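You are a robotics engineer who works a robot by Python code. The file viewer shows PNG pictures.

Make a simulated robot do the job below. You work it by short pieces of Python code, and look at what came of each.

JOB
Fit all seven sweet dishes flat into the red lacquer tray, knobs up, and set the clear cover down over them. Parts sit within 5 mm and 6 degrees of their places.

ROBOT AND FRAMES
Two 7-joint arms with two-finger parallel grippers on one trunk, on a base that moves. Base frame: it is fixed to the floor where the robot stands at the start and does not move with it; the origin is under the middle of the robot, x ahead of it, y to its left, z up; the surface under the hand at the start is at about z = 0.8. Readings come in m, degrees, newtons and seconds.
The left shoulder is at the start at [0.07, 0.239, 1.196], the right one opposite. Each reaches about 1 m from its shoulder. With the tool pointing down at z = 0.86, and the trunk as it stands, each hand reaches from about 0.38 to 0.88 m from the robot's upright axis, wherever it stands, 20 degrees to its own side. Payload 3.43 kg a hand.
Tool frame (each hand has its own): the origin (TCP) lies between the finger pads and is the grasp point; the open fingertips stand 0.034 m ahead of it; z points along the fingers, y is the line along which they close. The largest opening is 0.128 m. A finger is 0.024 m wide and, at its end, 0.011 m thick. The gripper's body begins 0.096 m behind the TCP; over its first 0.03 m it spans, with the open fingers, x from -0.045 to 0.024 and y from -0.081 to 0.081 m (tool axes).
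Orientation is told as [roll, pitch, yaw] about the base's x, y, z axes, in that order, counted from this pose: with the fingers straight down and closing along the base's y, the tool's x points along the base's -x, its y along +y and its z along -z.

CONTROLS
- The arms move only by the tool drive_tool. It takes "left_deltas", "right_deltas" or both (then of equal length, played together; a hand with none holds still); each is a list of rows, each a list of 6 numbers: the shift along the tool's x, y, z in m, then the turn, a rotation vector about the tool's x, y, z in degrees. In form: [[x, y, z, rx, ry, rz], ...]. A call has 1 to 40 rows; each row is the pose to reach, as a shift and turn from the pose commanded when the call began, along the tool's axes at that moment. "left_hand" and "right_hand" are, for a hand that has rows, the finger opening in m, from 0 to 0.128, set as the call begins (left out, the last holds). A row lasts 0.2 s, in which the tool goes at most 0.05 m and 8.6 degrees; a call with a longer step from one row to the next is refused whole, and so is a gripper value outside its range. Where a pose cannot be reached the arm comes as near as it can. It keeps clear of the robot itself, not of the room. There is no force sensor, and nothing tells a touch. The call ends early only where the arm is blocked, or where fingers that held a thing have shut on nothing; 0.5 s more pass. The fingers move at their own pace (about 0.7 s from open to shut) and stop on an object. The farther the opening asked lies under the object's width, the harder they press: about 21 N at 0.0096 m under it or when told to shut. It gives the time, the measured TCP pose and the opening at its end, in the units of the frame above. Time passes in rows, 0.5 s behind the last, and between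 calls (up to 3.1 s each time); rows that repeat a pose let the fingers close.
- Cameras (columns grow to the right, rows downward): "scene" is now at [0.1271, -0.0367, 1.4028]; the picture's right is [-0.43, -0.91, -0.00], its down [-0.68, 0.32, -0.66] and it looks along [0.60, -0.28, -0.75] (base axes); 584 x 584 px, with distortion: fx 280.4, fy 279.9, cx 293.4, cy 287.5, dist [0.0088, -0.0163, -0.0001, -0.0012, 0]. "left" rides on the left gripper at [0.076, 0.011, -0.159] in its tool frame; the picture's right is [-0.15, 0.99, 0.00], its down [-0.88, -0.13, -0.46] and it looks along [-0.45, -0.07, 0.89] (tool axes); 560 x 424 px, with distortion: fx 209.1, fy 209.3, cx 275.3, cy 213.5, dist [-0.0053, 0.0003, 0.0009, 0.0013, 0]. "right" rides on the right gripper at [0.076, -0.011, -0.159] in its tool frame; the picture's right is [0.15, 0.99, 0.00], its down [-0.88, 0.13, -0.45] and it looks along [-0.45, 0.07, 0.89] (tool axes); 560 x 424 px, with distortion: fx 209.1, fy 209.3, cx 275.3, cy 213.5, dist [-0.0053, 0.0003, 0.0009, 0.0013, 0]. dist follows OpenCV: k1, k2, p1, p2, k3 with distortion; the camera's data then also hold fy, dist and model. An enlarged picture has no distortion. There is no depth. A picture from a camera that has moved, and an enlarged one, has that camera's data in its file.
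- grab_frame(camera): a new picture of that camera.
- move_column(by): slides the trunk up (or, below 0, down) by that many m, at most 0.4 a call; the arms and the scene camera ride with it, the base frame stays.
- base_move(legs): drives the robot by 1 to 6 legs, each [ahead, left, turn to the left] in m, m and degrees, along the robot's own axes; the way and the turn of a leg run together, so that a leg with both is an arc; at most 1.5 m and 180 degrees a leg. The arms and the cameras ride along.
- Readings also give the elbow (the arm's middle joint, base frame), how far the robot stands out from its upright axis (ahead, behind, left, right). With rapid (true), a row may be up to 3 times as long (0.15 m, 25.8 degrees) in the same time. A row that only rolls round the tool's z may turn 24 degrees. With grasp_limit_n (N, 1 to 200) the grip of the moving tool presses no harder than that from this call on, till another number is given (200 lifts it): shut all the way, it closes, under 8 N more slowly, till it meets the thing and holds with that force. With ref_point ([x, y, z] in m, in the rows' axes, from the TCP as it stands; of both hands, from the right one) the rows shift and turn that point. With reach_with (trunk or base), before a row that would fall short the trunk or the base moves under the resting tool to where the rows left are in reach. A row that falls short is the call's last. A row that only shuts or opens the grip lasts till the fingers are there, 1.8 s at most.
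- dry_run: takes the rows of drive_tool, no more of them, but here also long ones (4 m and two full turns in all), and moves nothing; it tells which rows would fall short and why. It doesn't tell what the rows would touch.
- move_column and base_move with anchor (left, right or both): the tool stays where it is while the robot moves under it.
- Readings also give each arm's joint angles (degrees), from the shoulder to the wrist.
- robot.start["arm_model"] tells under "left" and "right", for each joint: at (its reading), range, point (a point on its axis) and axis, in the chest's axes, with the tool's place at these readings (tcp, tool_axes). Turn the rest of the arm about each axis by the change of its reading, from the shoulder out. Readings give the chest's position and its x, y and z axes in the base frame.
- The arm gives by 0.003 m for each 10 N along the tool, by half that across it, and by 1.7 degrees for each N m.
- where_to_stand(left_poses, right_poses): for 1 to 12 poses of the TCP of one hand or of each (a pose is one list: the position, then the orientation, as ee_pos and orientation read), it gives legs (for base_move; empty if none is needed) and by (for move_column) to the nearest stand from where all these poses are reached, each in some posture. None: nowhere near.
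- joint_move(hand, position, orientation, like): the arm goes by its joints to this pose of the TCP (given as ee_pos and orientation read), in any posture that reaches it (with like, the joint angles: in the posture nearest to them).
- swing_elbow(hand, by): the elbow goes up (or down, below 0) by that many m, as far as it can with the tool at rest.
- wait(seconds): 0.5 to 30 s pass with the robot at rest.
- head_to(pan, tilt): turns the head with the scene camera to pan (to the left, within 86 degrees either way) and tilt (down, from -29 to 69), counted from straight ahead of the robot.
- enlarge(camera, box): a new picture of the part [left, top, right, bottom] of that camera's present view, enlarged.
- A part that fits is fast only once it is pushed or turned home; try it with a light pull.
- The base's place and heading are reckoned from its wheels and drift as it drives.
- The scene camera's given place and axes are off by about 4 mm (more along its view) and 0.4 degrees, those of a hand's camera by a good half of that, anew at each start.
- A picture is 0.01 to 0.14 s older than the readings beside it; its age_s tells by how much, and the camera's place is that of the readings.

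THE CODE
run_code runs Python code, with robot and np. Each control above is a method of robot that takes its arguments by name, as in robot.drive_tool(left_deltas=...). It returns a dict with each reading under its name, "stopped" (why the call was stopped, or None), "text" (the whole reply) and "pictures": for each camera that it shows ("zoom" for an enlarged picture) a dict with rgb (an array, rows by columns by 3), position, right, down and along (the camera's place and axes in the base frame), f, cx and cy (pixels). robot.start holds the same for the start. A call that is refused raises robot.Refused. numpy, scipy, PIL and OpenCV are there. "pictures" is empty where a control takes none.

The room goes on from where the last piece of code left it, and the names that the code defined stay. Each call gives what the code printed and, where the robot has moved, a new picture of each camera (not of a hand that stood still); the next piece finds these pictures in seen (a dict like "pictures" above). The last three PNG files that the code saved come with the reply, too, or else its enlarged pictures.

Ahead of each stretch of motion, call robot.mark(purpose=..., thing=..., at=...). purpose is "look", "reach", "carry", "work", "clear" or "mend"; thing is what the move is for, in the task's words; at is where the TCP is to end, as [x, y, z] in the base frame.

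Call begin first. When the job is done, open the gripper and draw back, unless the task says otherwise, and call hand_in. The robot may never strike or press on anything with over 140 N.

Request:
begin()

```text
The code runs in /workdir/runs/start0.
clock: 0.0
left_ee_pos: [0.6385, -0.0943, 1.0456]
left_orientation: [0.1, 0.1, 0.0]
left_finger_gap: 0.128
left_joint angles: [94.3, 0.9, -82.2, 72.0, -88.4, 98.6, -108.5]
left_elbow: [0.4957, 0.2112, 1.2349]
right_ee_pos: [0.4149, -0.4372, 1.0446]
right_orientation: [0.1, 0.1, 0.0]
right_finger_gap: 0.1279
right_joint angles: [-10.7, 123.3, 3.3, 128.1, 112.1, -63.6, 37.1]
right_elbow: [0.1463, -0.5945, 1.4217]
trunk travel left (down, up): [-0.676, 0.264]
robot x, y, heading: [0.0005, 0.002, 0.2]
stands out: [0.687, 0.299, 0.299, 0.688]
chest position: [0.0036, -0.0023, 1.1953]
chest axes: [[1.0, 0.0, -0.0037], [0.0, 1.0, 0.002], [0.0037, -0.002, 1.0]]
head pan, tilt: [-25.2, 48.1]
at 0 s; pictures: scene, right, left
```

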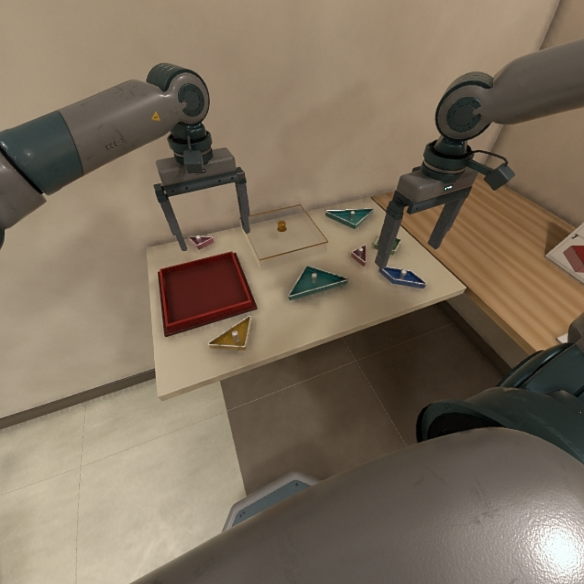

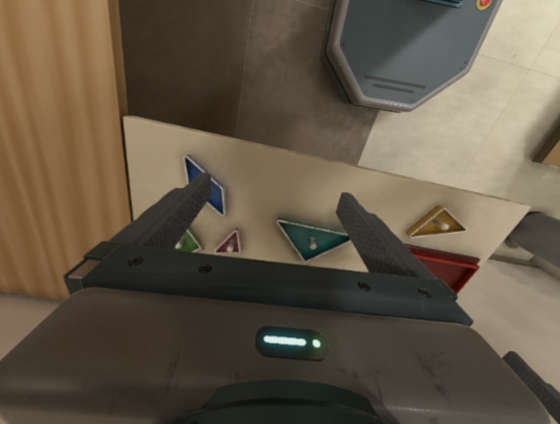

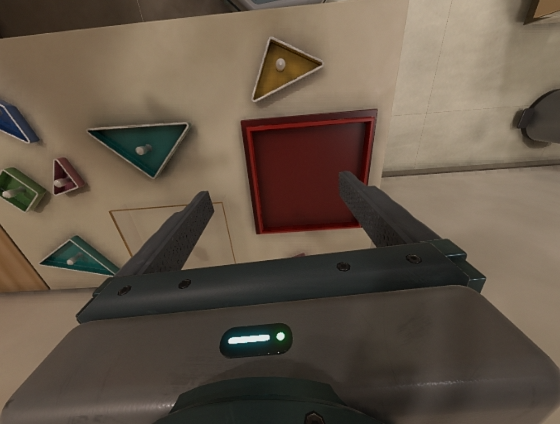

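```python
from PIL import Image
import cv2, json
print(robot.start.keys())
for k,v in robot.start['pictures'].items():
    print(k,{a:b for a,b in v.items() if a!='rgb'})
print(robot.start['arm_model'])
z=robot.enlarge(camera='scene',box=[135,170,445,400])
print(z['text'])
print({a:b for a,b in z['pictures']['zoom'].items() if a!='rgb'}, z['pictures']['zoom']['rgb'].shape)
```

```text
dict_keys(['stopped', 'text', 'clock', 'left_ee_pos', 'left_orientation', 'left_finger_gap', 'left_joint angles', 'left_elbow', 'right_ee_pos', 'right_orientation', 'right_finger_gap', 'right_joint angles', 'right_elbow', 'trunk travel left (down, up)', 'robot x, y, heading', 'stands out', 'chest position', 'chest axes', 'head pan, tilt', 'pictures', 'arm_model'])
scene {'position': array([ 0.1271, -0.0367,  1.4028]), 'right': array([-4.254e-01, -9.050e-01, -3.000e-04]), 'down': array([-0.676 ,  0.3179, -0.6648]), 'along': array([ 0.6017, -0.2826, -0.747 ]), 'f': 280.4, 'cx': 293.4, 'cy': 287.5, 'fy': 279.9, 'dist': array([ 0.0088, -0.0163, -0.0001, -0.0012,  0.    ]), 'model': 'radial', 'age_s': 0.103}
right {'position': array([ 0.3373, -0.449 ,  1.2051]), 'right': array([-0.145 ,  0.9895,  0.0022]), 'down': array([0.881 , 0.1281, 0.4553]), 'along': array([ 0.4502,  0.068 , -0.8904]), 'f': 209.1, 'cx': 275.3, 'cy': 213.5, 'fy': 209.3, 'dist': array([-0.0053,  0.0003,  0.0009,  0.0013,  0.    ]), 'model': 'radial', 'age_s': 0.081}
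left {'position': array([ 0.5607, -0.0823,  1.2036]), 'right': array([ 1.469e-01,  9.891e-01, -1.000e-04]), 'down': array([ 0.8806, -0.1307,  0.4555]), 'along': array([ 0.4505, -0.067 , -0.8902]), 'f': 209.1, 'cx': 275.3, 'cy': 213.5, 'fy': 209.3, 'dist': array([-0.0053,  0.0003,  0.0009,  0.0013,  0.    ]), 'model': 'radial', 'age_s': 0.08}
{'left': {'at': [94.3, 0.85, -82.24, 71.99, -88.44, 98.65, -108.47], 'range': [[-66.0, 170.0], [-23.0, 147.0], [-147.0, 147.0], [2.0, 144.0], [-164.0, 164.0], [-115.0, 115.0], [-172.0, 172.0]], 'point': [[0.0656, 0.1657, 0.0003], [0.0656, 0.2419, 0.0001], [0.1937, 0.2438, 0.0102], [0.4927, 0.216, 0.0383], [0.5573, 0.1255, 0.056], [0.6287, -0.089, 0.0916], [0.6291, -0.0892, 0.0366]], 'axis': [[0.0, -1.0, 0.002], [-0.0786, 0.002, 0.9969], [-0.9968, -0.0151, -0.0786], [0.0799, -0.137, -0.9873], [-0.3121, 0.9373, -0.1553], [0.9485, 0.3167, 0.0052], [-0.0065, 0.0031, 1.0]], 'slides': [False, False, False, False, False, False, False], 'tcp': [0.6302, -0.0897, -0.1444], 'tool_axes': [[-1.0, 0.0001, -0.0065], [0.0001, 1.0, -0.0031], [0.0065, -0.0031, -1.0]]}, 'right': {'at': [-10.73, 123.31, 3.29, 128.09, 112.07, -63.64, 37.12], 'range': [[-66.0, 170.0], [-23.0, 147.0], [-147.0, 147.0], [2.0, 144.0], [-164.0, 164.0], [-115.0, 115.0], [-172.0, 172.0]], 'point': [[0.0656, -0.1609, 0.0009], [0.0656, -0.237, 0.0011], [0.0785, -0.3443, 0.0707], [0.1409, -0.5935, 0.2287], [0.2407, -0.5563, 0.1924], [0.4049, -0.4328, 0.0916], [0.4053, -0.4329, 0.0366]], 'axis': [[0.0, -1.0, 0.002], [-0.9832, 0.0004, 0.1826], [0.1002, -0.8346, 0.5416], [0.096, 0.5499, 0.8297], [0.7175, 0.5395, -0.4406], [0.6033, -0.7975, 0.0059], [0.0066, -0.0025, -1.0]], 'slides': [False, False, False, False, False, False, False], 'tcp': [0.4065, -0.4334, -0.1444], 'tool_axes': [[-1.0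, 0.0003, -0.0066], [0.0003, 1.0, -0.0025], [0.0066, -0.0025, -1.0]]}}
1.88 times; it has an f, cx and cy of its own
{'position': array([ 0.1271, -0.0367,  1.4028]), 'right': array([-4.254e-01, -9.050e-01, -3.000e-04]), 'down': array([-0.676 ,  0.3179, -0.6648]), 'along': array([ 0.6017, -0.2826, -0.747 ]), 'f': 528.5, 'cx': 297.7, 'cy': 296.6, 'age_s': 0.103} (584, 584, 3)
at 0 s; pictures: 002_zoom.png
```

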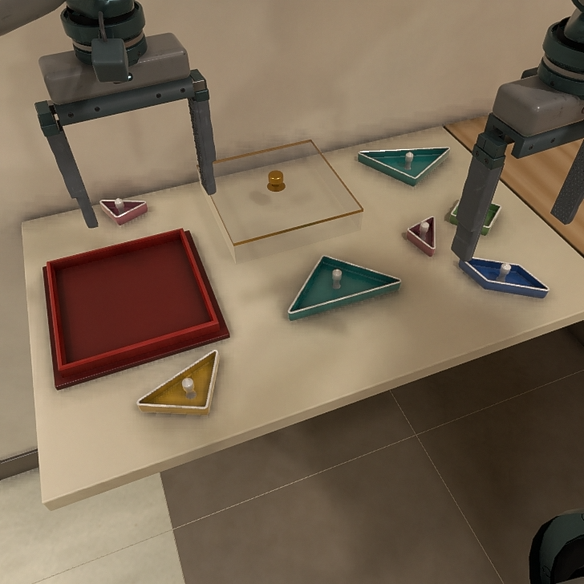

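```python
import pickle
Z={}
def zoom(name,cam,box,save=True):
    z=robot.enlarge(camera=cam,box=box)['pictures']['zoom']
    Z[name]=z
    if save: Image.fromarray(z['rgb']).save(name+'.png')
    return z
def ray(p,uv):
    uv=np.atleast_2d(np.array(uv,float))
    if 'dist' in p:
        K=np.array([[p['f'],0,p['cx']],[0,p['fy'],p['cy']],[0,0,1]])
        n=cv2.undistortPoints(uv.reshape(-1,1,2),K,np.array(p['dist'])).reshape(-1,2)
    else:
        n=(uv-[p['cx'],p['cy']])/p['f']
    return n[:,:1]*p['right']+n[:,1:]*p['down']+p['along']
def atz(p,uv,z):
    d=ray(p,uv); t=(z-p['position'][2])/d[:,2]
    return p['position']+d*t[:,None]
def proj(p,X):
    X=np.atleast_2d(np.array(X,float))-p['position']
    R=np.array([p['right'],p['down'],p['along']]).T
    c=np.linalg.solve(R,X.T).T
    x=c[:,0]/c[:,2]; y=c[:,1]/c[:,2]
    if 'dist' in p:
        k1,k2,p1,p2,k3=p['dist']; r2=x*x+y*y
        k=1+k1*r2+k2*r2**2+k3*r2**3
        x,y=x*k+2*p1*x*y+p2*(r2+2*x*x), y*k+p1*(r2+2*y*y)+2*p2*x*y
    return np.c_[x*p['f']+p['cx'], y*p.get('fy',p['f'])+p['cy']]
def tri(obs):
    A=np.zeros((3,3));b=np.zeros(3)
    for p,uv in obs:
        d=ray(p,uv)[0]; d/=np.linalg.norm(d); M=np.eye(3)-np.outer(d,d); A+=M; b+=M@p['position']
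    X=np.linalg.solve(A,b)
    return X,[np.round(proj(p,X)[0]-uv,1) for p,uv in obs]
zoom('s_tray','scene',[150,235,265,350])
zoom('l_tray','left',[230,90,390,250])
zoom('s_cover','scene',[235,185,335,285])
for k in Z: print(k,Z[k]['rgb'].shape,Z[k]['f'])
```

```text
s_tray (584, 584, 3) 1422.5
l_tray (420, 560, 3) 547.5
s_cover (584, 584, 3) 1635.6
at 0 s; pictures: s_tray.png, l_tray.png, s_cover.png
```

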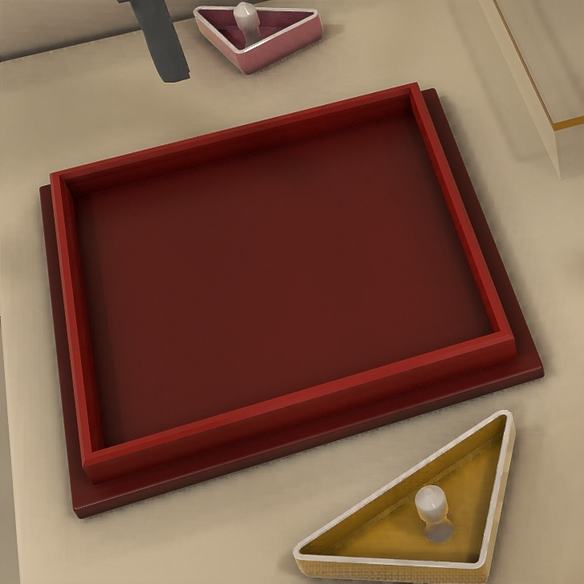

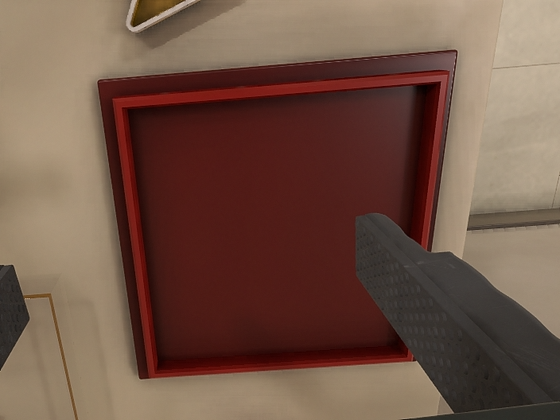

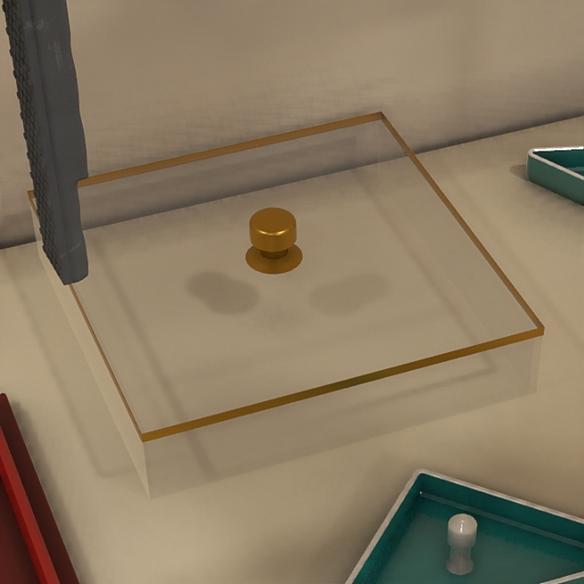

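```python
def zc(name,cam,c,h):
    if cam=='scene': return zoom(name,cam,[c[0]-h,c[1]-h,c[0]+h,c[1]+h],save=False)
    return zoom(name,cam,[c[0]-h,c[1]-h*0.75,c[0]+h,c[1]+h*0.75],save=False)
def mont(names,fn,cols=2):
    ims=[Z[n]['rgb'] if isinstance(n,str) else n for n in names]
    H=max(i.shape[0] for i in ims);W=max(i.shape[1] for i in ims)
    rows=(len(ims)+cols-1)//cols
    M=np.zeros((rows*H,cols*W,3),np.uint8)
    for k,i in enumerate(ims):
        M[(k//cols)*H:(k//cols)*H+i.shape[0],(k%cols)*W:(k%cols)*W+i.shape[1]]=i
    Image.fromarray(M).save(fn)
zc('s_yel','scene',(232,334),35); zc('s_big1','scene',(318,281),40); zc('s_big2','scene',(349,217),35); zc('s_blue','scene',(403,277),35)
zc('s_pk1','scene',(201,241),30); zc('s_pk2','scene',(375,250),35)
zc('l_yel','left',(287,69),56); zc('l_big1','left',(140,150),64); zc('l_pk2','left',(48,180),48); zc('l_big2','left',(80,255),52)
zc('r_blue','right',(205,185),52); zc('r_big1','right',(315,240),52); zc('r_pk2','right',(210,240),48); zc('r_yel','right',(440,235),56)
mont(['s_yel','s_big1','s_big2','s_blue','s_pk1','s_pk2'],'m1.png',3)
mont(['l_yel','l_big1','l_pk2','l_big2'],'m2.png')
mont(['r_blue','r_big1','r_pk2','r_yel'],'m3.png')
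```

```text
at 0 s; pictures: m1.png, m2.png, m3.png
```

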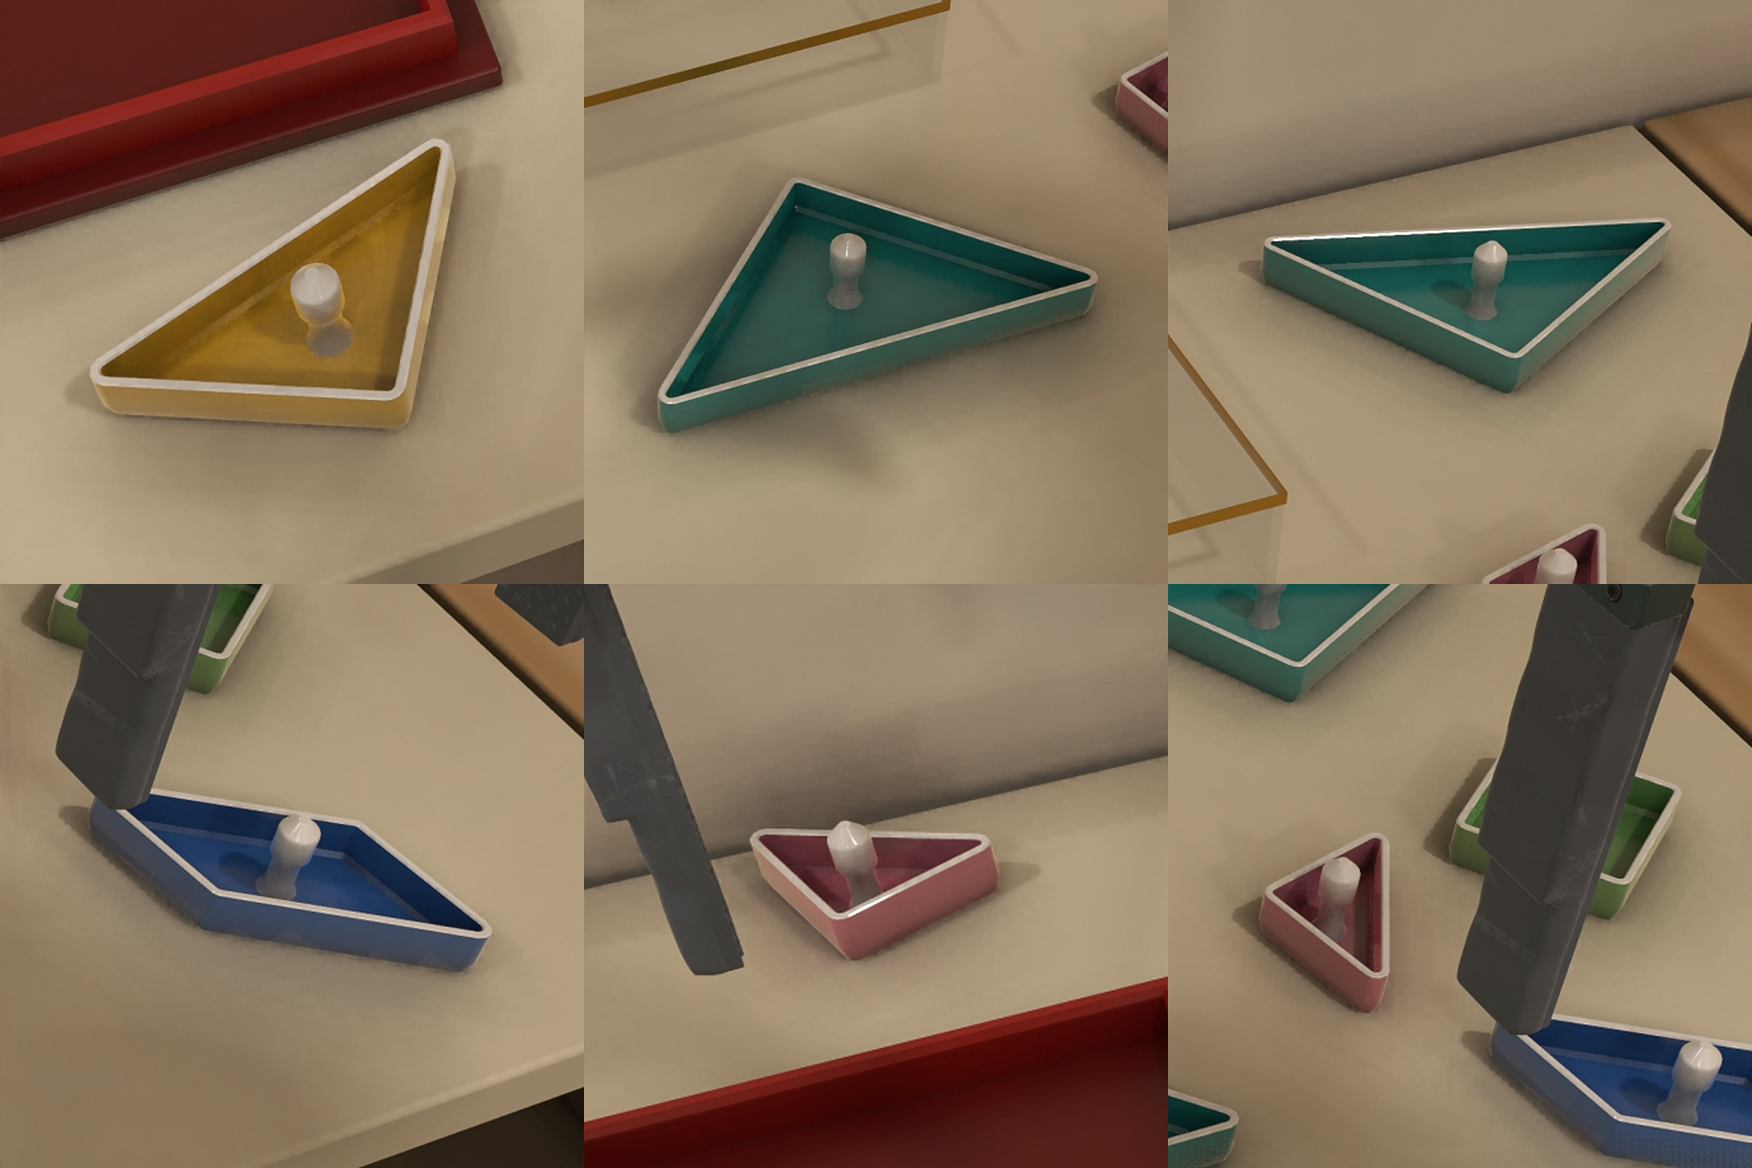

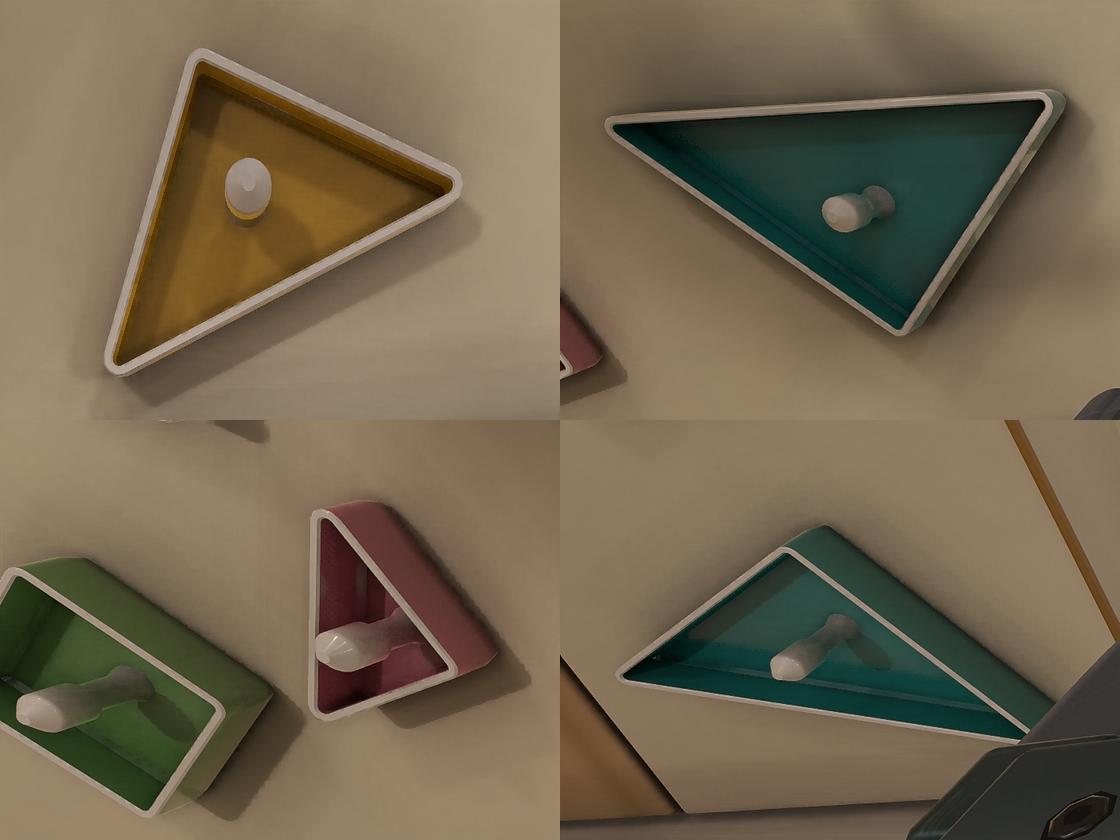

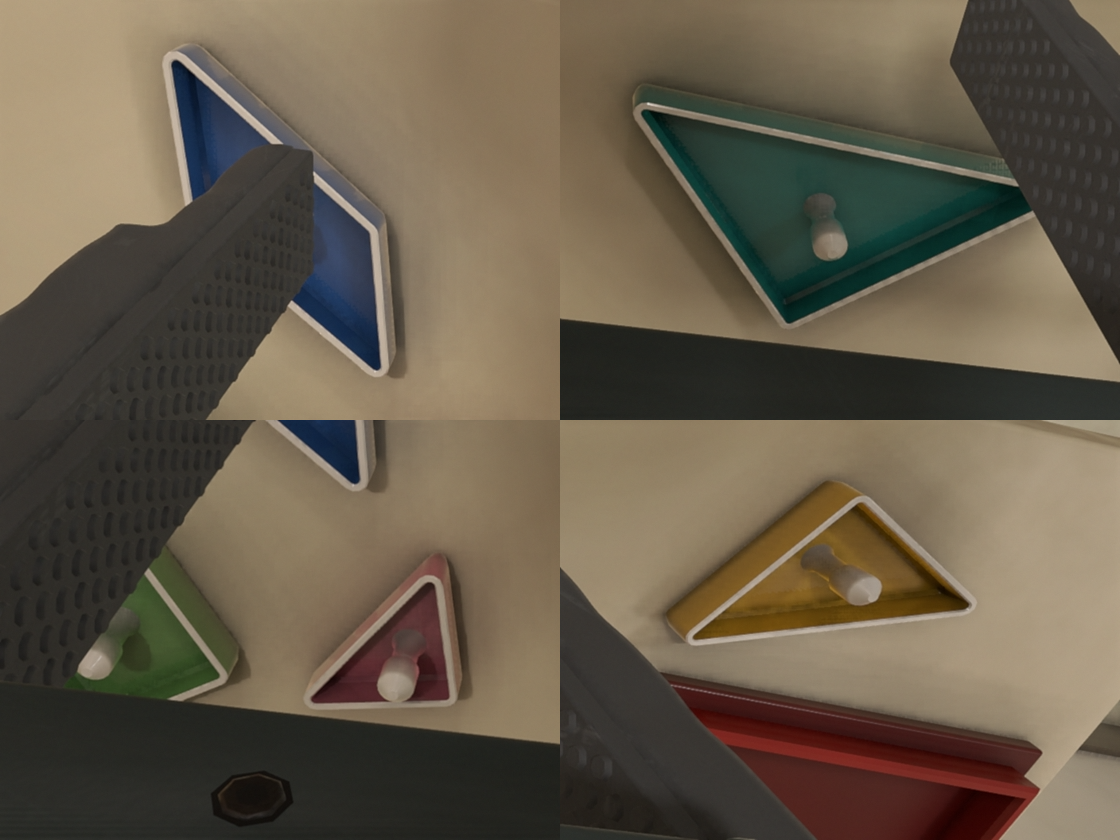

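```python
np.set_printoptions(precision=4,suppress=True,linewidth=150)
pts={
'yel_knob':[('s_yel',(315,273)),('l_yel',(249,186)),('r_yel',(306,174))],
'yel_R':[('s_yel',(399,394)),('l_yel',(199,54)),('r_yel',(302,79))],
'yel_A':[('s_yel',(441,146)),('l_yel',(115,370)),('r_yel',(131,220))],
'yel_B':[('s_yel',(96,376)),('l_yel',(457,184)),('r_yel',(413,185))],
'b1_knob':[('s_big1',(264,238)),('l_big1',(276,212)),('r_big1',(270,249))],
'b1_R':[('s_big1',(212,181)),('l_big1',(341,332)),('r_big1',(229,325))],
'b1_A':[('s_big1',(510,277)),('l_big1',(49,123)),('r_big1',(78,108))],
'b1_B':[('s_big1',(80,400)),('l_big1',(487,97))],
'b2_knob':[('s_big2',(324,243)),('l_big2',(222,249))],
'b2_R':[('s_big2',(346,356)),('l_big2',(225,129))],
'b2_A':[('s_big2',(499,223)),('l_big2',(60,259))],
'pk2_knob':[('s_pk2',(174,278)),('l_pk2',(328,229)),('r_pk2',(396,270))],
'pk2_R':[('s_pk2',(98,311)),('l_pk2',(453,252)),('r_pk2',(453,283))],
'pk2_A':[('s_pk2',(213,391)),('l_pk2',(319,93)),('r_pk2',(434,158))],
'pk2_B':[('s_pk2',(213,253)),('l_pk2',(318,296)),('r_pk2',(309,282))],
'tray_nl':[('s_tray',(84,465)),('l_tray',(448,71))],
'tray_nr':[('s_tray',(514,337)),('l_tray',(113,98))],
'tray_fr':[('s_tray',(416,83)),('l_tray',(149,377))],
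'tray_in_nl':[('s_tray',(93,451)),('l_tray',(440,80))],
'tray_in_nr':[('s_tray',(501,331)),('l_tray',(122,107))],
'base_nl':[('s_tray',(75,509)),('l_tray',(457,50))],
'base_nr':[('s_tray',(543,366)),('l_tray',(98,80))],
'base_fr':[('s_tray',(435,88)),('l_tray',(139,379))],
'cover_nl':[('s_cover',(142,436)),('l_tray',(50,295))],
}
T={}
for k,o in pts.items():
    X,r=tri([(Z[n],np.array(uv,float)) for n,uv in o]); T[k]=X
    print(k,X,r)
S=robot.start['pictures']
print(tri([(S['scene'],np.array((158,396.))),(S['right'],np.array((531,207.)))]))
print(tri([(S['scene'],np.array((466,289.))),(S['right'],np.array((124,117.)))]))
```

```text
yel_knob [ 0.5088 -0.067   0.8376] [array([10.5, 13.6]), array([0.1, 6.1]), array([5.6, 9. ])]
yel_R [ 0.4728 -0.0767  0.8217] [array([ 7.4, 10.4]), array([-0.9,  5.2]), array([4.3, 6.7])]
yel_A [ 0.5485 -0.1159  0.8213] [array([8.2, 9.7]), array([0.9, 4.1]), array([3.6, 6.4])]
yel_B [ 0.5145 -0.0024  0.821 ] [array([11.4, 10.4]), array([3.6, 2.4]), array([2.9, 7.4])]
b1_knob [ 0.5949 -0.325   0.8389] [array([10. , 15.2]), array([-2.1, 10.3]), array([7.8, 8.8])]
b1_R [ 0.6478 -0.3293  0.8227] [array([ 7.3, 11.9]), array([-1.2,  6.7]), array([4.8, 7.2])]
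b1_A [ 0.5502 -0.4095  0.823 ] [array([ 8.4, 13. ]), array([-3.7,  9.2]), array([7.2, 7.3])]
b1_B [ 0.5635 -0.2285  0.8339] [array([-0.7,  0.5]), array([-0.8,  0.2])]
b2_knob [ 0.7923 -0.5719  0.8557] [array([-4.9, 13.8]), array([-13.8,  11.9])]
b2_R [ 0.7457 -0.5559  0.8377] [array([-3.7,  8.9]), array([-9.4,  7.1])]
b2_A [ 0.7993 -0.6701  0.8357] [array([-3.3, 10.4]), array([-10.6,   9. ])]
pk2_knob [ 0.627  -0.5022  0.8412] [array([10.1, 17.8]), array([-7. , 13.3]), array([7.4, 9.4])]
pk2_R [ 0.643  -0.483   0.8232] [array([ 9.8, 10.6]), array([-0.9,  8.9]), array([6.1, 6.1])]
pk2_A [ 0.5866 -0.494   0.8247] [array([ 8.2, 13.6]), array([-4.9,  8.6]), array([5.5, 8.6])]
pk2_B [ 0.6507 -0.5389  0.824 ] [array([ 7.9, 13.2]), array([-4.5,  9. ]), array([5.1, 7.6])]
tray_nl [0.5994 0.0758 0.8337] [array([7.2, 0.7]), array([5.4, 0.8])]
tray_nr [ 0.5829 -0.1324  0.8402] [array([ 1.3, -0.5]), array([ 1.1, -0.1])]
tray_fr [ 0.7778 -0.1435  0.8528] [array([ 3. , -1.3]), array([ 2.5, -0.5])]
tray_in_nl [0.6035 0.0701 0.8365] [array([7.2, 0.7]), array([5.4, 0.8])]
tray_in_nr [ 0.5887 -0.1277  0.8411] [array([ 1.5, -0.6]), array([ 1.3, -0.2])]
base_nl [0.5895 0.0873 0.817 ] [array([6.4, 0.6]), array([4.7, 0.7])]
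base_nr [ 0.5722 -0.1421  0.8234] [array([ 0.9, -0.4]), array([ 0.8, -0.1])]
base_fr [ 0.7895 -0.1554  0.8351] [array([ 2.1, -1. ]), array([ 1.7, -0.4])]
cover_nl [ 0.6963 -0.1979  0.8648] [array([-0.2,  0.2]), array([-0.2,  0.1])]
(array([0.4503, 0.1279, 0.7998]), [array([0.9, 1.5]), array([0.3, 1.7])])
(array([ 0.3922, -0.7049,  0.8064]), [array([1. , 0.2]), array([1.2, 1.4])])
at 0 s; pictures: none, as the robot has not moved
```

```python
from scipy.spatial.transform import Rotation as Rot
from scipy.optimize import least_squares
from scipy.ndimage import map_coordinates, gaussian_filter1d
for n,uvs,z in [('l_yel',[(249,186)],0.845),('l_yel',[(199,54),(115,370),(457,184)],0.828),('l_big1',[(341,332),(49,123),(487,97)],0.828),
  ('l_tray',[(440,80),(122,107),(157,370)],0.832),('s_tray',[(93,451),(501,331),(411,91),(62,179)],0.832),
  ('s_pk1',[(257,331),(171,250),(404,256)],0.828),('s_blue',[(216,310),(487,350),(358,240)],0.828),('r_blue',[(170,54),(376,230),(382,373)],0.828),
  ('l_pk2',[(14,151),(221,290),(150,394)],0.828),('s_pk2',[(287,241),(448,298),(510,206)],0.828),('s_cover',[(142,436),(544,327),(382,113),(28,192)],0.858)]:
    X=atz(Z[n],uvs,z); print(n,X[:,:2].round(4).tolist(), np.linalg.norm(np.roll(X,-1,0)-X,axis=1))
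zc('l_t1','left',(255,132),36);zc('l_t2','left',(365,122),36);zc('l_t3','left',(265,225),36);zc('r_t','right',(445,275),48)
zc('s_t1','scene',(175,322),22);zc('s_t2','scene',(247,300),22);zc('s_t3','scene',(228,260),22);zc('s_t4','scene',(168,275),22)
mont(['l_t1','l_t2','l_t3','r_t'],'m1.png');mont(['s_t4','s_t3','s_t1','s_t2'],'m2.png')
```

```text
l_yel [[0.5084, -0.0671]] [0.]
l_yel [[0.4732, -0.0763], [0.5476, -0.1154], [0.5146, -0.0049]] [0.0841 0.1154 0.0826]
l_big1 [[0.6438, -0.3241], [0.5474, -0.4019], [0.5635, -0.2304]] [0.1239 0.1722 0.1234]
l_tray [[0.6031, 0.0687], [0.5894, -0.1297], [0.7853, -0.1417]] [0.1988 0.1963 0.2783]
s_tray [[0.6091, 0.0741], [0.5961, -0.1283], [0.7963, -0.1407], [0.808, 0.0608]] [0.2028 0.2005 0.2018 0.1993]
s_pk1 [[0.8826, -0.056], [0.9372, -0.0391], [0.9006, -0.1092]] [0.0571 0.0791 0.0562]
s_blue [[0.4978, -0.5239], [0.4447, -0.5938], [0.5037, -0.5901]] [0.0878 0.0591 0.0664]
r_blue [[0.4374, -0.5969], [0.4897, -0.5274], [0.5472, -0.5233]] [0.0869 0.0577 0.1321]
l_pk2 [[0.5867, -0.5957], [0.6401, -0.5617], [0.6724, -0.6129]] [0.0633 0.0606 0.0875]
s_pk2 [[0.6486, -0.5669], [0.5958, -0.6014], [0.6291, -0.6579]] [0.0631 0.0656 0.0931]
s_cover [[0.7035, -0.2001], [0.6926, -0.4198], [0.9115, -0.4329], [0.9239, -0.2133]] [0.22   0.2193 0.22   0.2209]
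at 0 s; pictures: m1.png, m2.png
```

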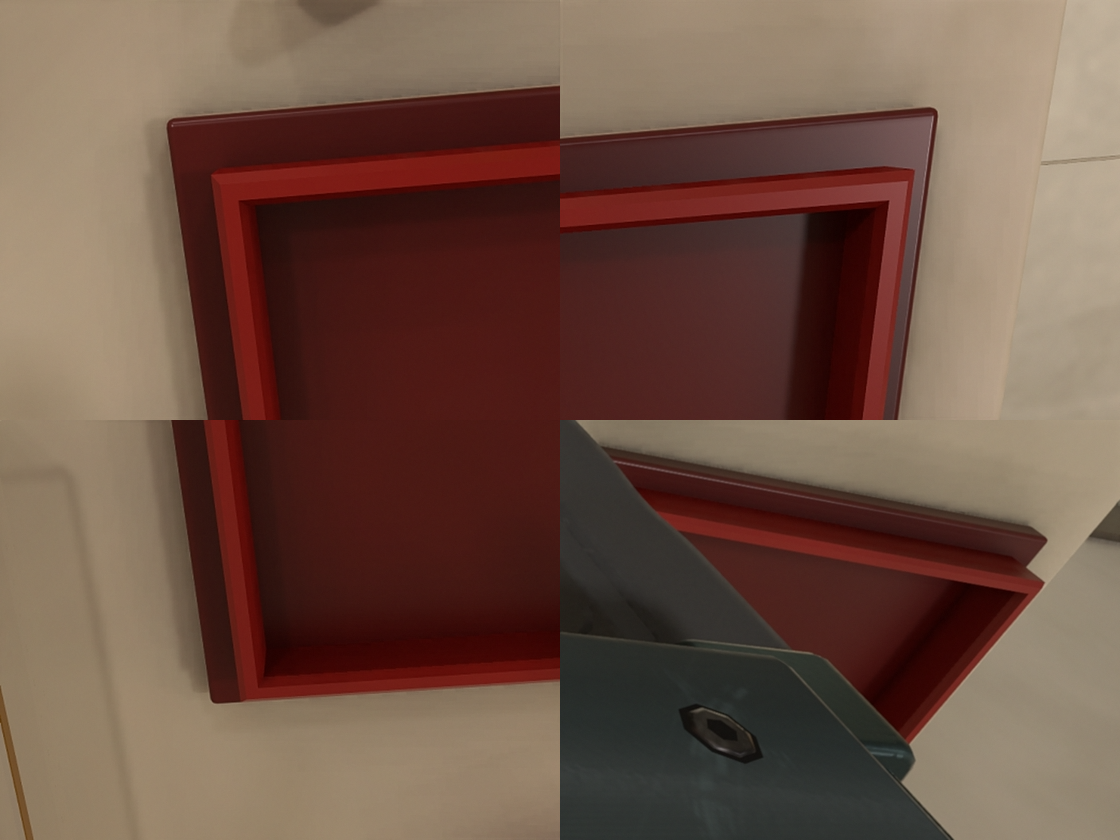

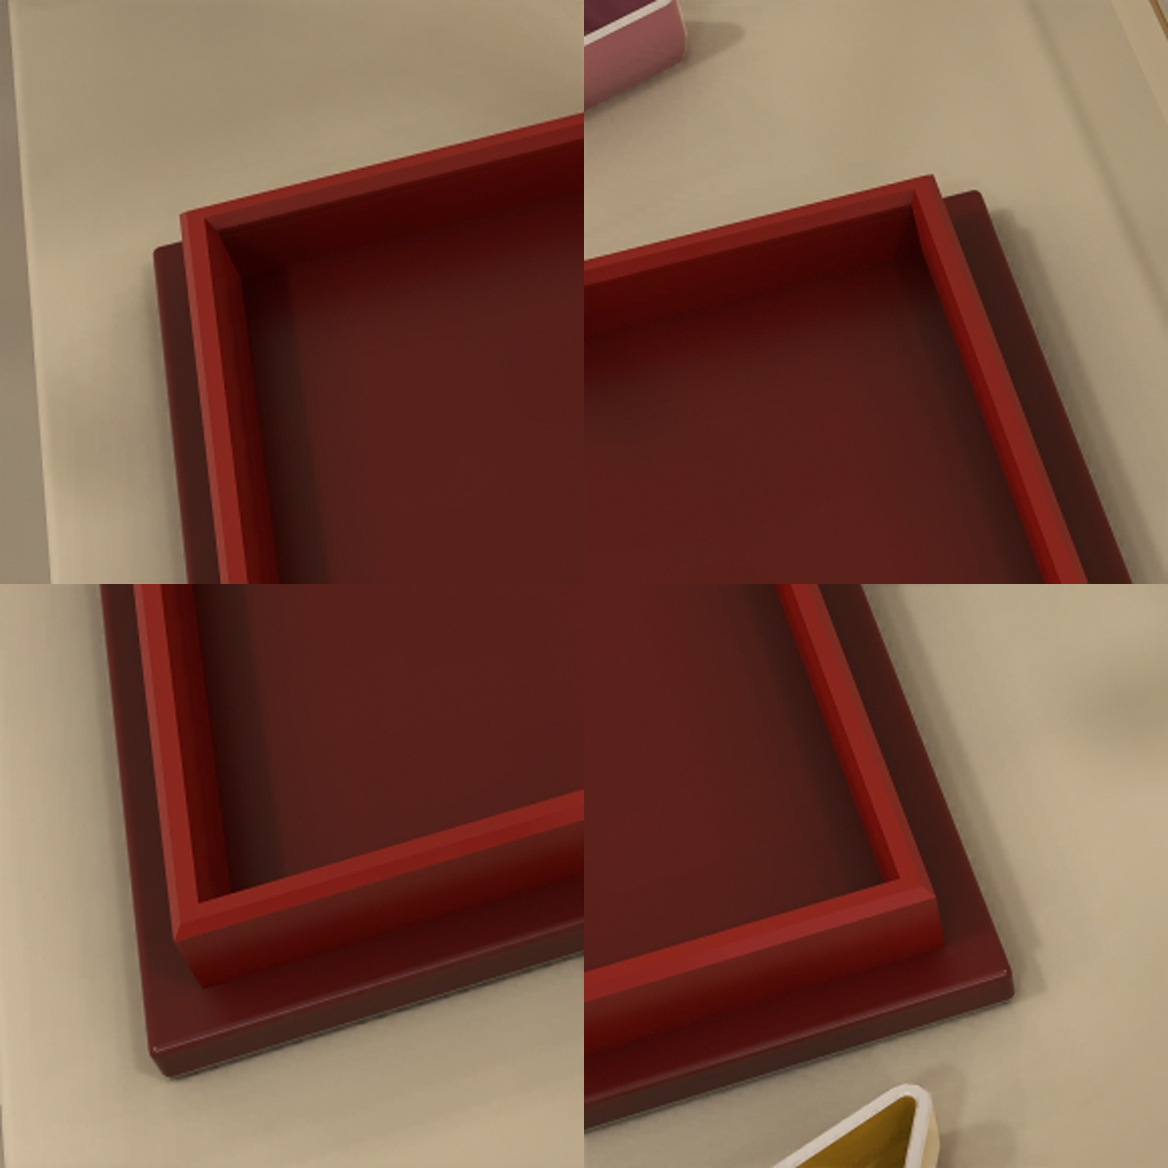

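```python
r2=np.sqrt(2)
def R2(a): a=np.radians(a); return np.array([[np.cos(a),-np.sin(a)],[np.sin(a),np.cos(a)]])
KIND={'b1':'big','b2':'big','yel':'med','pk1':'small','pk2':'small','grn':'sq','blu':'par'}
def base_poly(kind,S):
    if kind in('big','med','small'):
        L={'big':S/r2,'med':S/2,'small':S/2/r2}[kind]; r=L*(1-1/r2)
        return np.array([[0,0],[L,0],[0,L]])-r
    if kind=='sq': a=S/4/r2; return np.array([[-a,-a],[a,-a],[a,a],[-a,a]])
    q=S/4; P=np.array([[0,0],[2*q,0],[2*q+CH*q,q],[CH*q,q]]); return P-P.mean(0)
def inset(P,d):
    n=len(P); out=[]
    for i in range(n):
        a,b,c=P[i-1],P[i],P[(i+1)%n]
        u=(b-a)/np.linalg.norm(b-a); v=(c-b)/np.linalg.norm(c-b)
        n1=np.array([-u[1],u[0]]); n2=np.array([-v[1],v[0]])
        out.append(b+d*(n1+n2)/(1+n1@n2))
    return np.array(out)
# blue: acute (0.4374,-0.5969), obtuse (0.4897,-0.5274) long side, other obtuse (0.497,-0.591)
u=np.array([0.4897-0.4374,-0.5274+0.5969]); v=np.array([0.059,0.004]); print('cross long x short',np.cross(u,v), np.degrees(np.arctan2(u[1],u[0])))
CH=-1
def campose(p,e=None):
    R=np.array([p['right'],p['down'],p['along']]).T
    U,_,Vt=np.linalg.svd(R); R=U@Vt; t=np.array(p['position'],float)
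    if e is not None:
        t=t+R@e[:3]; R=R@Rot.from_rotvec(e[3:6]).as_matrix()
    return R,t
def fixed(p,e):
    R,t=campose(p,e); q=dict(p); q.update(position=t,right=R[:,0],down=R[:,1],along=R[:,2]); return q
def ang(a,b): return np.degrees(np.arctan2(b[1]-a[1],b[0]-a[0]))
def triang(R,A,B):
    R,A,B=map(np.array,(R,A,B)); return ang(R,(A+B)/2)-45
def rim3(name,pose,S,d,z):
    P=inset(base_poly(KIND[name],S),d)@R2(pose[2]).T+pose[:2]
    return np.c_[P,np.full(len(P),z)]
# first: point BA
pts2={k:v for k,v in pts.items() if not k.startswith(('tray','base'))}
tr={ # name:(sx,sy,level)
('in',-1,1):[('s_t1',(198,319)),('l_t2',(329,200)),('r_t',(469,165))],
('in',-1,-1):[('s_t2',(316,294)),('l_t1',(239,200))],
('in',1,-1):[('s_t3',(331,191)),('l_t3',(257,267))],
('in',1,1):[('s_t4',(205,219))],
('pl',-1,1):[('s_t1',(153,467)),('l_t2',(377,112))],
('pl',-1,-1):[('s_t2',(426,388)),('l_t1',(168,124))],
('pl',1,-1):[('s_t3',(394,190)),('l_t3',(212,283))],
('pl',1,1):[('s_t4',(155,249))],
('ft',-1,1):[('s_t1',(203,405)),('l_t2',(325,167))],
('ft',-1,-1):[('s_t2',(359,362))],
('ow',-1,1):[('s_t1',(174,357)),('l_t2',(353,169))],
('ow',-1,-1):[('s_t2',(353,312)),('l_t1',(212,174))],
('fl',-1,1):[('l_t2',(285,212))],
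('fl',1,1):[('s_t4',(246,281))],
('bt',-1,1):[('s_t1',(166,495))],
('bt',-1,-1):[('s_t2',(431,413))],
}
camof=lambda n:{'s':0,'l':1,'r':2}[n[0]]
keys=list(pts2)
def unpack(x):
    E=x[:18].reshape(3,6); t=x[18:30]; P=x[30:].reshape(-1,3); return E,t,P
def traypt(t,k):
    lv,sx,sy=k
    h,z={'in':(t[3],t[4]),'pl':(t[5],t[6]),'ft':(t[7],t[6]),'ow':(t[7],t[8]),'fl':(t[9],t[6]),'bt':(t[5],t[10])}[lv]
    return np.r_[R2(t[2])@[sx*h,sy*h]+t[:2],z]
def res(x):
    E,t,P=unpack(x); r=[]
    F={n:fixed(Z[n],E[camof(n)]) for n in Z}
    for k,X in zip(keys,P):
        for n,uv in pts2[k]: r+=list((proj(F[n],X)[0]-uv)/1.5)
        if k[-2:] in('_R','_A','_B'): r.append((X[2]-t[11])/0.0003)
    for k,o in tr.items():
        for n,uv in o: r+=list((proj(F[n],traypt(t,k))[0]-uv)/2)
    sg=np.array([[.004,.004,.006,.007,.007,.007],[.0025]*3+[.0045]*3,[.0025]*3+[.0045]*3])
    return np.r_[r,(E/sg).ravel()]
x0=np.r_[np.zeros(18),[0.695,-0.035,-3.7,0.1,0.83,0.116,0.812,0.106,0.828,0.097,0.805,0.825],np.array([T[k] for k in keys]).ravel()]
s=least_squares(res,x0,x_scale='jac',loss='soft_l1'); E,t,P=unpack(s.x)
print(s.cost,len(s.fun)); print(np.c_[E[:,:3]*1000,np.degrees(E[:,3:])]); print(t)
for k,X in zip(keys,P): print(k,X)
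print(s.fun.round(1))
```

```text
cross long x short -0.0038913 53.03788112853148
37.4496802051563 167
[[ 2.5838  5.2398  1.7882 -0.0839  0.1022  0.2391]
 [ 0.0253  1.4695 -0.4002 -0.1744  0.1855 -0.2325]
 [ 0.5673  0.1984 -0.0315 -0.0798 -0.1527  0.1233]]
[ 0.7012 -0.0357 -3.8547  0.1019  0.8255  0.1177  0.8075  0.1074  0.8236  0.0994  0.7984  0.8173]
yel_knob [ 0.509  -0.0672  0.8337]
yel_R [ 0.4728 -0.0768  0.8173]
yel_A [ 0.5492 -0.1165  0.8172]
yel_B [ 0.5149 -0.0023  0.8172]
b1_knob [ 0.5965 -0.3271  0.8334]
b1_R [ 0.6499 -0.3315  0.8173]
b1_A [ 0.5515 -0.4123  0.8172]
b1_B [ 0.5669 -0.2347  0.8173]
b2_knob [ 0.8086 -0.5949  0.8336]
b2_R [ 0.759  -0.5766  0.8173]
b2_A [ 0.8132 -0.6925  0.8172]
pk2_knob [ 0.6298 -0.5067  0.8341]
pk2_R [ 0.6458 -0.4871  0.8173]
pk2_A [ 0.589  -0.4986  0.8174]
pk2_B [ 0.6538 -0.5438  0.8172]
cover_nl [ 0.7084 -0.2052  0.8433]
[ 0.   1.  -0.8  0.6  0.8  0.5 -1.7 -0.4 -0.6 -0.1 -0.3 -1.4  0.  -1.3 -2.2 -0.2 -1.  -0.5 -0.6 -0.2  0.1 -0.8  0.8 -0.6 -0.5 -0.1 -0.2  1.1  2.2
 -0.2  2.2  0.9  0.4 -0.8 -0.  -0.3 -0.1 -0.3 -0.2  0.   0.4  0.3 -0.4  0.9  0.9 -0.  -0.1  0.6  0.3  0.5  0.3  0.2 -0.3  4.6 -0.5  1.3  0.6  0.2
  0.5  0.2  0.2 -0.7 -0.4 -0.5 -0.3 -0.2  0.6  2.7 -0.3  1.6  0.7  0.2  0.6 -3.4  1.  -0.4 -0.  -0.5  0.1 -0.  -0.2  1.  -0.9 -1.4  0.1  0.3 -0.7
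 -1.1 -0.1 -1.  -0.3  0.  -0.2 -0.2  0.2 -0.4  0.1  0.5  0.4 -0.   0.6 -0.1  3.1  0.5  0.2  0.  -0.1 -0.  -0.7  0.1 -0.2  0.1  0.  -1.2  0.4  0.4
 -0.  -0.2 -1.3  0.4 -0.9 -0.4 -0.2  0.1 -0.1 -0.4 -0.3  0.3  0.4 -0.5  0.2  1.2  0.3  0.1  0.3  0.8  0.9 -0.4  0.2  0.   0.2 -0.7 -1.5  0.2  0.1
  0.8 -0.4 -0.5  0.1  0.6  1.3  0.3 -0.2  0.3  0.6  0.   0.6 -0.2 -0.7  0.7 -0.9  0.2  0.1 -0.  -0.3 -0.6  0.5]
at 0 s; pictures: none, as the robot has not moved
```

```python
def band_pts(p,A,B,w=0.0024,search=0.004,lo=0.16,hi=0.84,N=24,minc=10):
    """white band centre points along 3D segment A-B (horizontal), returns pixels"""
    img=p['rgb'].astype(float); ch=img.min(2); H,W=ch.shape
    u=(B-A)/np.linalg.norm(B-A); n=np.array([u[1],-u[0],0]); n/=np.linalg.norm(n)   # outward
    ds=0.00005; s=np.arange(-search-w,search+w+ds/2,ds); out=[]
    for f in np.linspace(lo,hi,N):
        C=A+(B-A)*f; uv=proj(p,C+s[:,None]*n)
        if uv[:,0].min()<1 or uv[:,1].min()<1 or uv[:,0].max()>W-2 or uv[:,1].max()>H-2: continue
        pr=np.mean([map_coordinates(ch,proj(p,C+u*o+s[:,None]*n)[:,::-1].T,order=1,mode='nearest') for o in(-.0006,-.0003,0,.0003,.0006)],0)
        g=gaussian_filter1d(pr,3,order=1); sm=gaussian_filter1d(pr,5)
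        k=int(round(w/ds)); idx=np.arange(k,len(s)-k)
        sc=sm[idx]-np.maximum(sm[idx-int(k*.85)],sm[idx+int(k*.85)])
        i=idx[np.argmax(sc)]
        if sc.max()<minc: continue
        i1=i-k+np.argmax(g[i-k:i+1]); i2=i+np.argmin(g[i:i+k+1])
        wd=s[i2]-s[i1]
        if not 0.0013<wd<0.0042: continue
        out.append((f,(s[i1]+s[i2])/2,wd))
    if len(out)<5: return None
    o=np.array(out); best=None
    for i in range(len(o)):
        for j in range(i+2,len(o)):
            m=(o[j,1]-o[i,1])/(o[j,0]-o[i,0]); inl=np.abs(o[:,1]-o[i,1]-m*(o[:,0]-o[i,0]))<0.00018
            if best is None or inl.sum()>best.sum(): best=inl
    if best.sum()<5: return None
    o=o[best]; c=np.polyfit(o[:,0],o[:,1],1); fs=np.array([o[:,0].min(),o[:,0].max()])
    X=A+(B-A)*fs[:,None]+np.polyval(c,fs)[:,None]*n
    return proj(p,X),len(o),np.median(o[:,2])
def line_res(p,A,B,uv):
    a,b=proj(p,[A,B]); d=(b-a)/np.linalg.norm(b-a)
    return (uv-a)@np.array([-d[1],d[0]])
PP=dict(zip(keys,P)); zr=t[11]; E0=E.copy(); t0=t.copy()
F={n:fixed(Z[n],E[camof(n)]) for n in Z}
pose={}
pose['yel']=np.r_[PP['yel_knob'][:2],triang(PP['yel_R'],PP['yel_A'],PP['yel_B'])]
pose['b1']=np.r_[PP['b1_knob'][:2],triang(PP['b1_R'],PP['b1_A'],PP['b1_B'])]
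pose['b2']=np.r_[PP['b2_knob'][:2],triang(PP['b2_R'],PP['b2_A'],atz(F['s_big2'],(100,242),zr)[0])]
pose['pk2']=np.r_[PP['pk2_knob'][:2],triang(PP['pk2_R'],PP['pk2_A'],PP['pk2_B'])]
pose['pk1']=np.r_[atz(F['s_pk1'],(264,240),0.8337)[0,:2],triang(*atz(F['s_pk1'],[(257,331),(171,250),(404,256)],zr))]
q=atz(F['s_blue'],[(216,310),(487,350)],zr); pose['blu']=np.r_[atz(F['s_blue'],(301,235),0.8337)[0,:2],ang(q[1],q[0])+1]
q=atz(F['l_pk2'],[(14,151),(221,290)],zr); pose['grn']=np.r_[atz(F['l_pk2'],(25,291),0.8337)[0,:2],ang(q[0],q[1])]
for k in pose: print(k,pose[k])
views={'yel':['s_yel','l_yel','r_yel'],'b1':['s_big1','l_big1','r_big1'],'b2':['s_big2','l_big2'],'pk2':['s_pk2','l_pk2','r_pk2'],'pk1':['s_pk1'],'blu':['s_blue','r_blue'],'grn':['l_pk2','s_pk2']}
S_=0.195; ims=[]; dfit={}
for nm in pose:
    x=np.r_[pose[nm],0.003]
    for it in range(3):
        Q=rim3(nm,x[:3],S_,x[3],zr); ob=[]
        for v in views[nm]:
            for i in range(len(Q)):
                b=band_pts(F[v],Q[i],Q[(i+1)%len(Q)],search=[0.004,0.002,0.0015][it])
                if b: ob.append((v,i,b))
        def rr(x):
            Q=rim3(nm,x[:3],S_,x[3],zr)
            return np.concatenate([line_res(F[v],Q[i],Q[(i+1)%len(Q)],b[0])*np.sqrt(b[1]/24) for v,i,b in ob])
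        s=least_squares(rr,x,x_scale=[.001,.001,1,.001],loss='soft_l1'); x=s.x
    pose[nm]=x[:3]; dfit[nm]=x[3]
    print(nm,x,len(ob),s.fun.std().round(2),[round(b[2]*1000,1) for v,i,b in ob])
    v=views[nm][0]; im=F[v]['rgb'].copy(); cv2.polylines(im,[(proj(F[v],rim3(nm,x[:3],S_,x[3],zr))*16).astype(np.int32)],True,(255,0,0),1,cv2.LINE_AA,4); ims.append(im)
mont(ims,'m1.png',4)
```

```text
yel [  0.509   -0.0672 -28.6718]
b1 [  0.5965  -0.3271 129.9725]
b2 [  0.8086  -0.5949 -65.9108]
pk2 [   0.6298   -0.5067 -170.5363]
pk1 [  0.9096  -0.0715 -71.8711]
blu [ 0.4999 -0.5644 53.4607]
grn [ 0.6348 -0.6205 32.5709]
yel [  0.5085  -0.0665 -28.8041   0.0016] 9 0.78 [np.float64(3.0), np.float64(3.0), np.float64(3.0), np.float64(3.1), np.float64(3.7), np.float64(3.1), np.float64(3.3), np.float64(3.2), np.float64(3.1)]
b1 [  0.5967  -0.3271 129.8142   0.0013] 9 0.39 [np.float64(3.2), np.float64(3.2), np.float64(3.2), np.float64(3.1), np.float64(3.6), np.float64(3.1), np.float64(3.3), np.float64(3.1), np.float64(3.3)]
b2 [  0.8097  -0.5957 -65.5787   0.0014] 6 0.51 [np.float64(3.1), np.float64(1.7), np.float64(3.5), np.float64(3.1), np.float64(3.2), np.float64(3.5)]
pk2 [   0.631    -0.5076 -170.1589    0.0018] 9 0.63 [np.float64(3.2), np.float64(2.7), np.float64(3.1), np.float64(3.2), np.float64(3.1), np.float64(3.1), np.float64(3.0), np.float64(3.0), np.float64(3.1)]
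pk1 [  0.9073  -0.07   -72.7275   0.0017] 3 0.03 [np.float64(3.3), np.float64(3.3), np.float64(2.9)]
blu [ 0.4978 -0.5638 51.1342  0.0015] 8 0.58 [np.float64(3.2), np.float64(3.3), np.float64(3.3), np.float64(3.2), np.float64(3.2), np.float64(3.1), np.float64(3.2), np.float64(3.2)]
grn [ 0.6368 -0.6205 32.5792  0.0014] 5 0.19 [np.float64(3.4), np.float64(3.1), np.float64(3.3), np.float64(3.0), np.float64(3.0)]
at 0 s; pictures: none, as the robot has not moved
```

```python
cnt=[0]
def show(ims,cols=2):
    cnt[0]+=1; mont(ims,'v%03d.png'%cnt[0],cols)
def crop(p,c,h,k=3,gain=1.0):
    x0,y0=int(c[0]-h),int(c[1]-h)
    M=np.array([[k,0,-k*x0+(k-1)/2],[0,k,-k*y0+(k-1)/2]],float)
    q=dict(p); q['rgb']=np.clip(cv2.warpAffine(p['rgb'],M,(2*h*k,2*h*k),flags=cv2.INTER_CUBIC).astype(float)*gain,0,255).astype(np.uint8)
    q['f']=p['f']*k; q['cx']=p['cx']*k+M[0,2]; q['cy']=p['cy']*k+M[1,2]
    if 'fy' in q: q['fy']=p['fy']*k
    return q
def draw(p,polys,col=(0,255,0),im=None,closed=True):
    im=p['rgb'].copy() if im is None else im
    for Q in polys: cv2.polylines(im,[(proj(p,Q)*16).astype(np.int32)],closed,col,1,cv2.LINE_AA,4)
    return im
import matplotlib
```

```text
Traceback (most recent call last):
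  File "code8", line 16, in <module>
    import matplotlib
ModuleNotFoundError: No module named 'matplotlib'
at 0 s; pictures: none, as the robot has not moved
```

```python
def red(q,g=1.8):
    return np.repeat(np.clip(q['rgb'][:,:,:1].astype(float)*g-40,0,255).astype(np.uint8),3,2)
show([crop(F['l_pk2'],(410,190),130,2,1.4)['rgb'],crop(F['l_pk2'],(200,290),130,2,1.4)['rgb'],crop(F['s_pk1'],(290,300),130,2,1.2)['rgb'],crop(F['r_yel'],(220,150),130,2,1.3)['rgb']])
cs=[crop(F['l_t2'],(320,190),70,4,1.8),crop(F['l_t3'],(270,230),70,4,1.8),crop(F['s_t4'],(225,260),70,4,1.8),crop(F['s_t3'],(330,230),70,4,1.8),crop(F['r_t'],(430,180),70,4,1.8),crop(F['l_t1'],(230,190),70,4,1.8)]
show([c['rgb'] for c in cs],3)
```

```text
at 0 s; pictures: v001.png, v002.png
```

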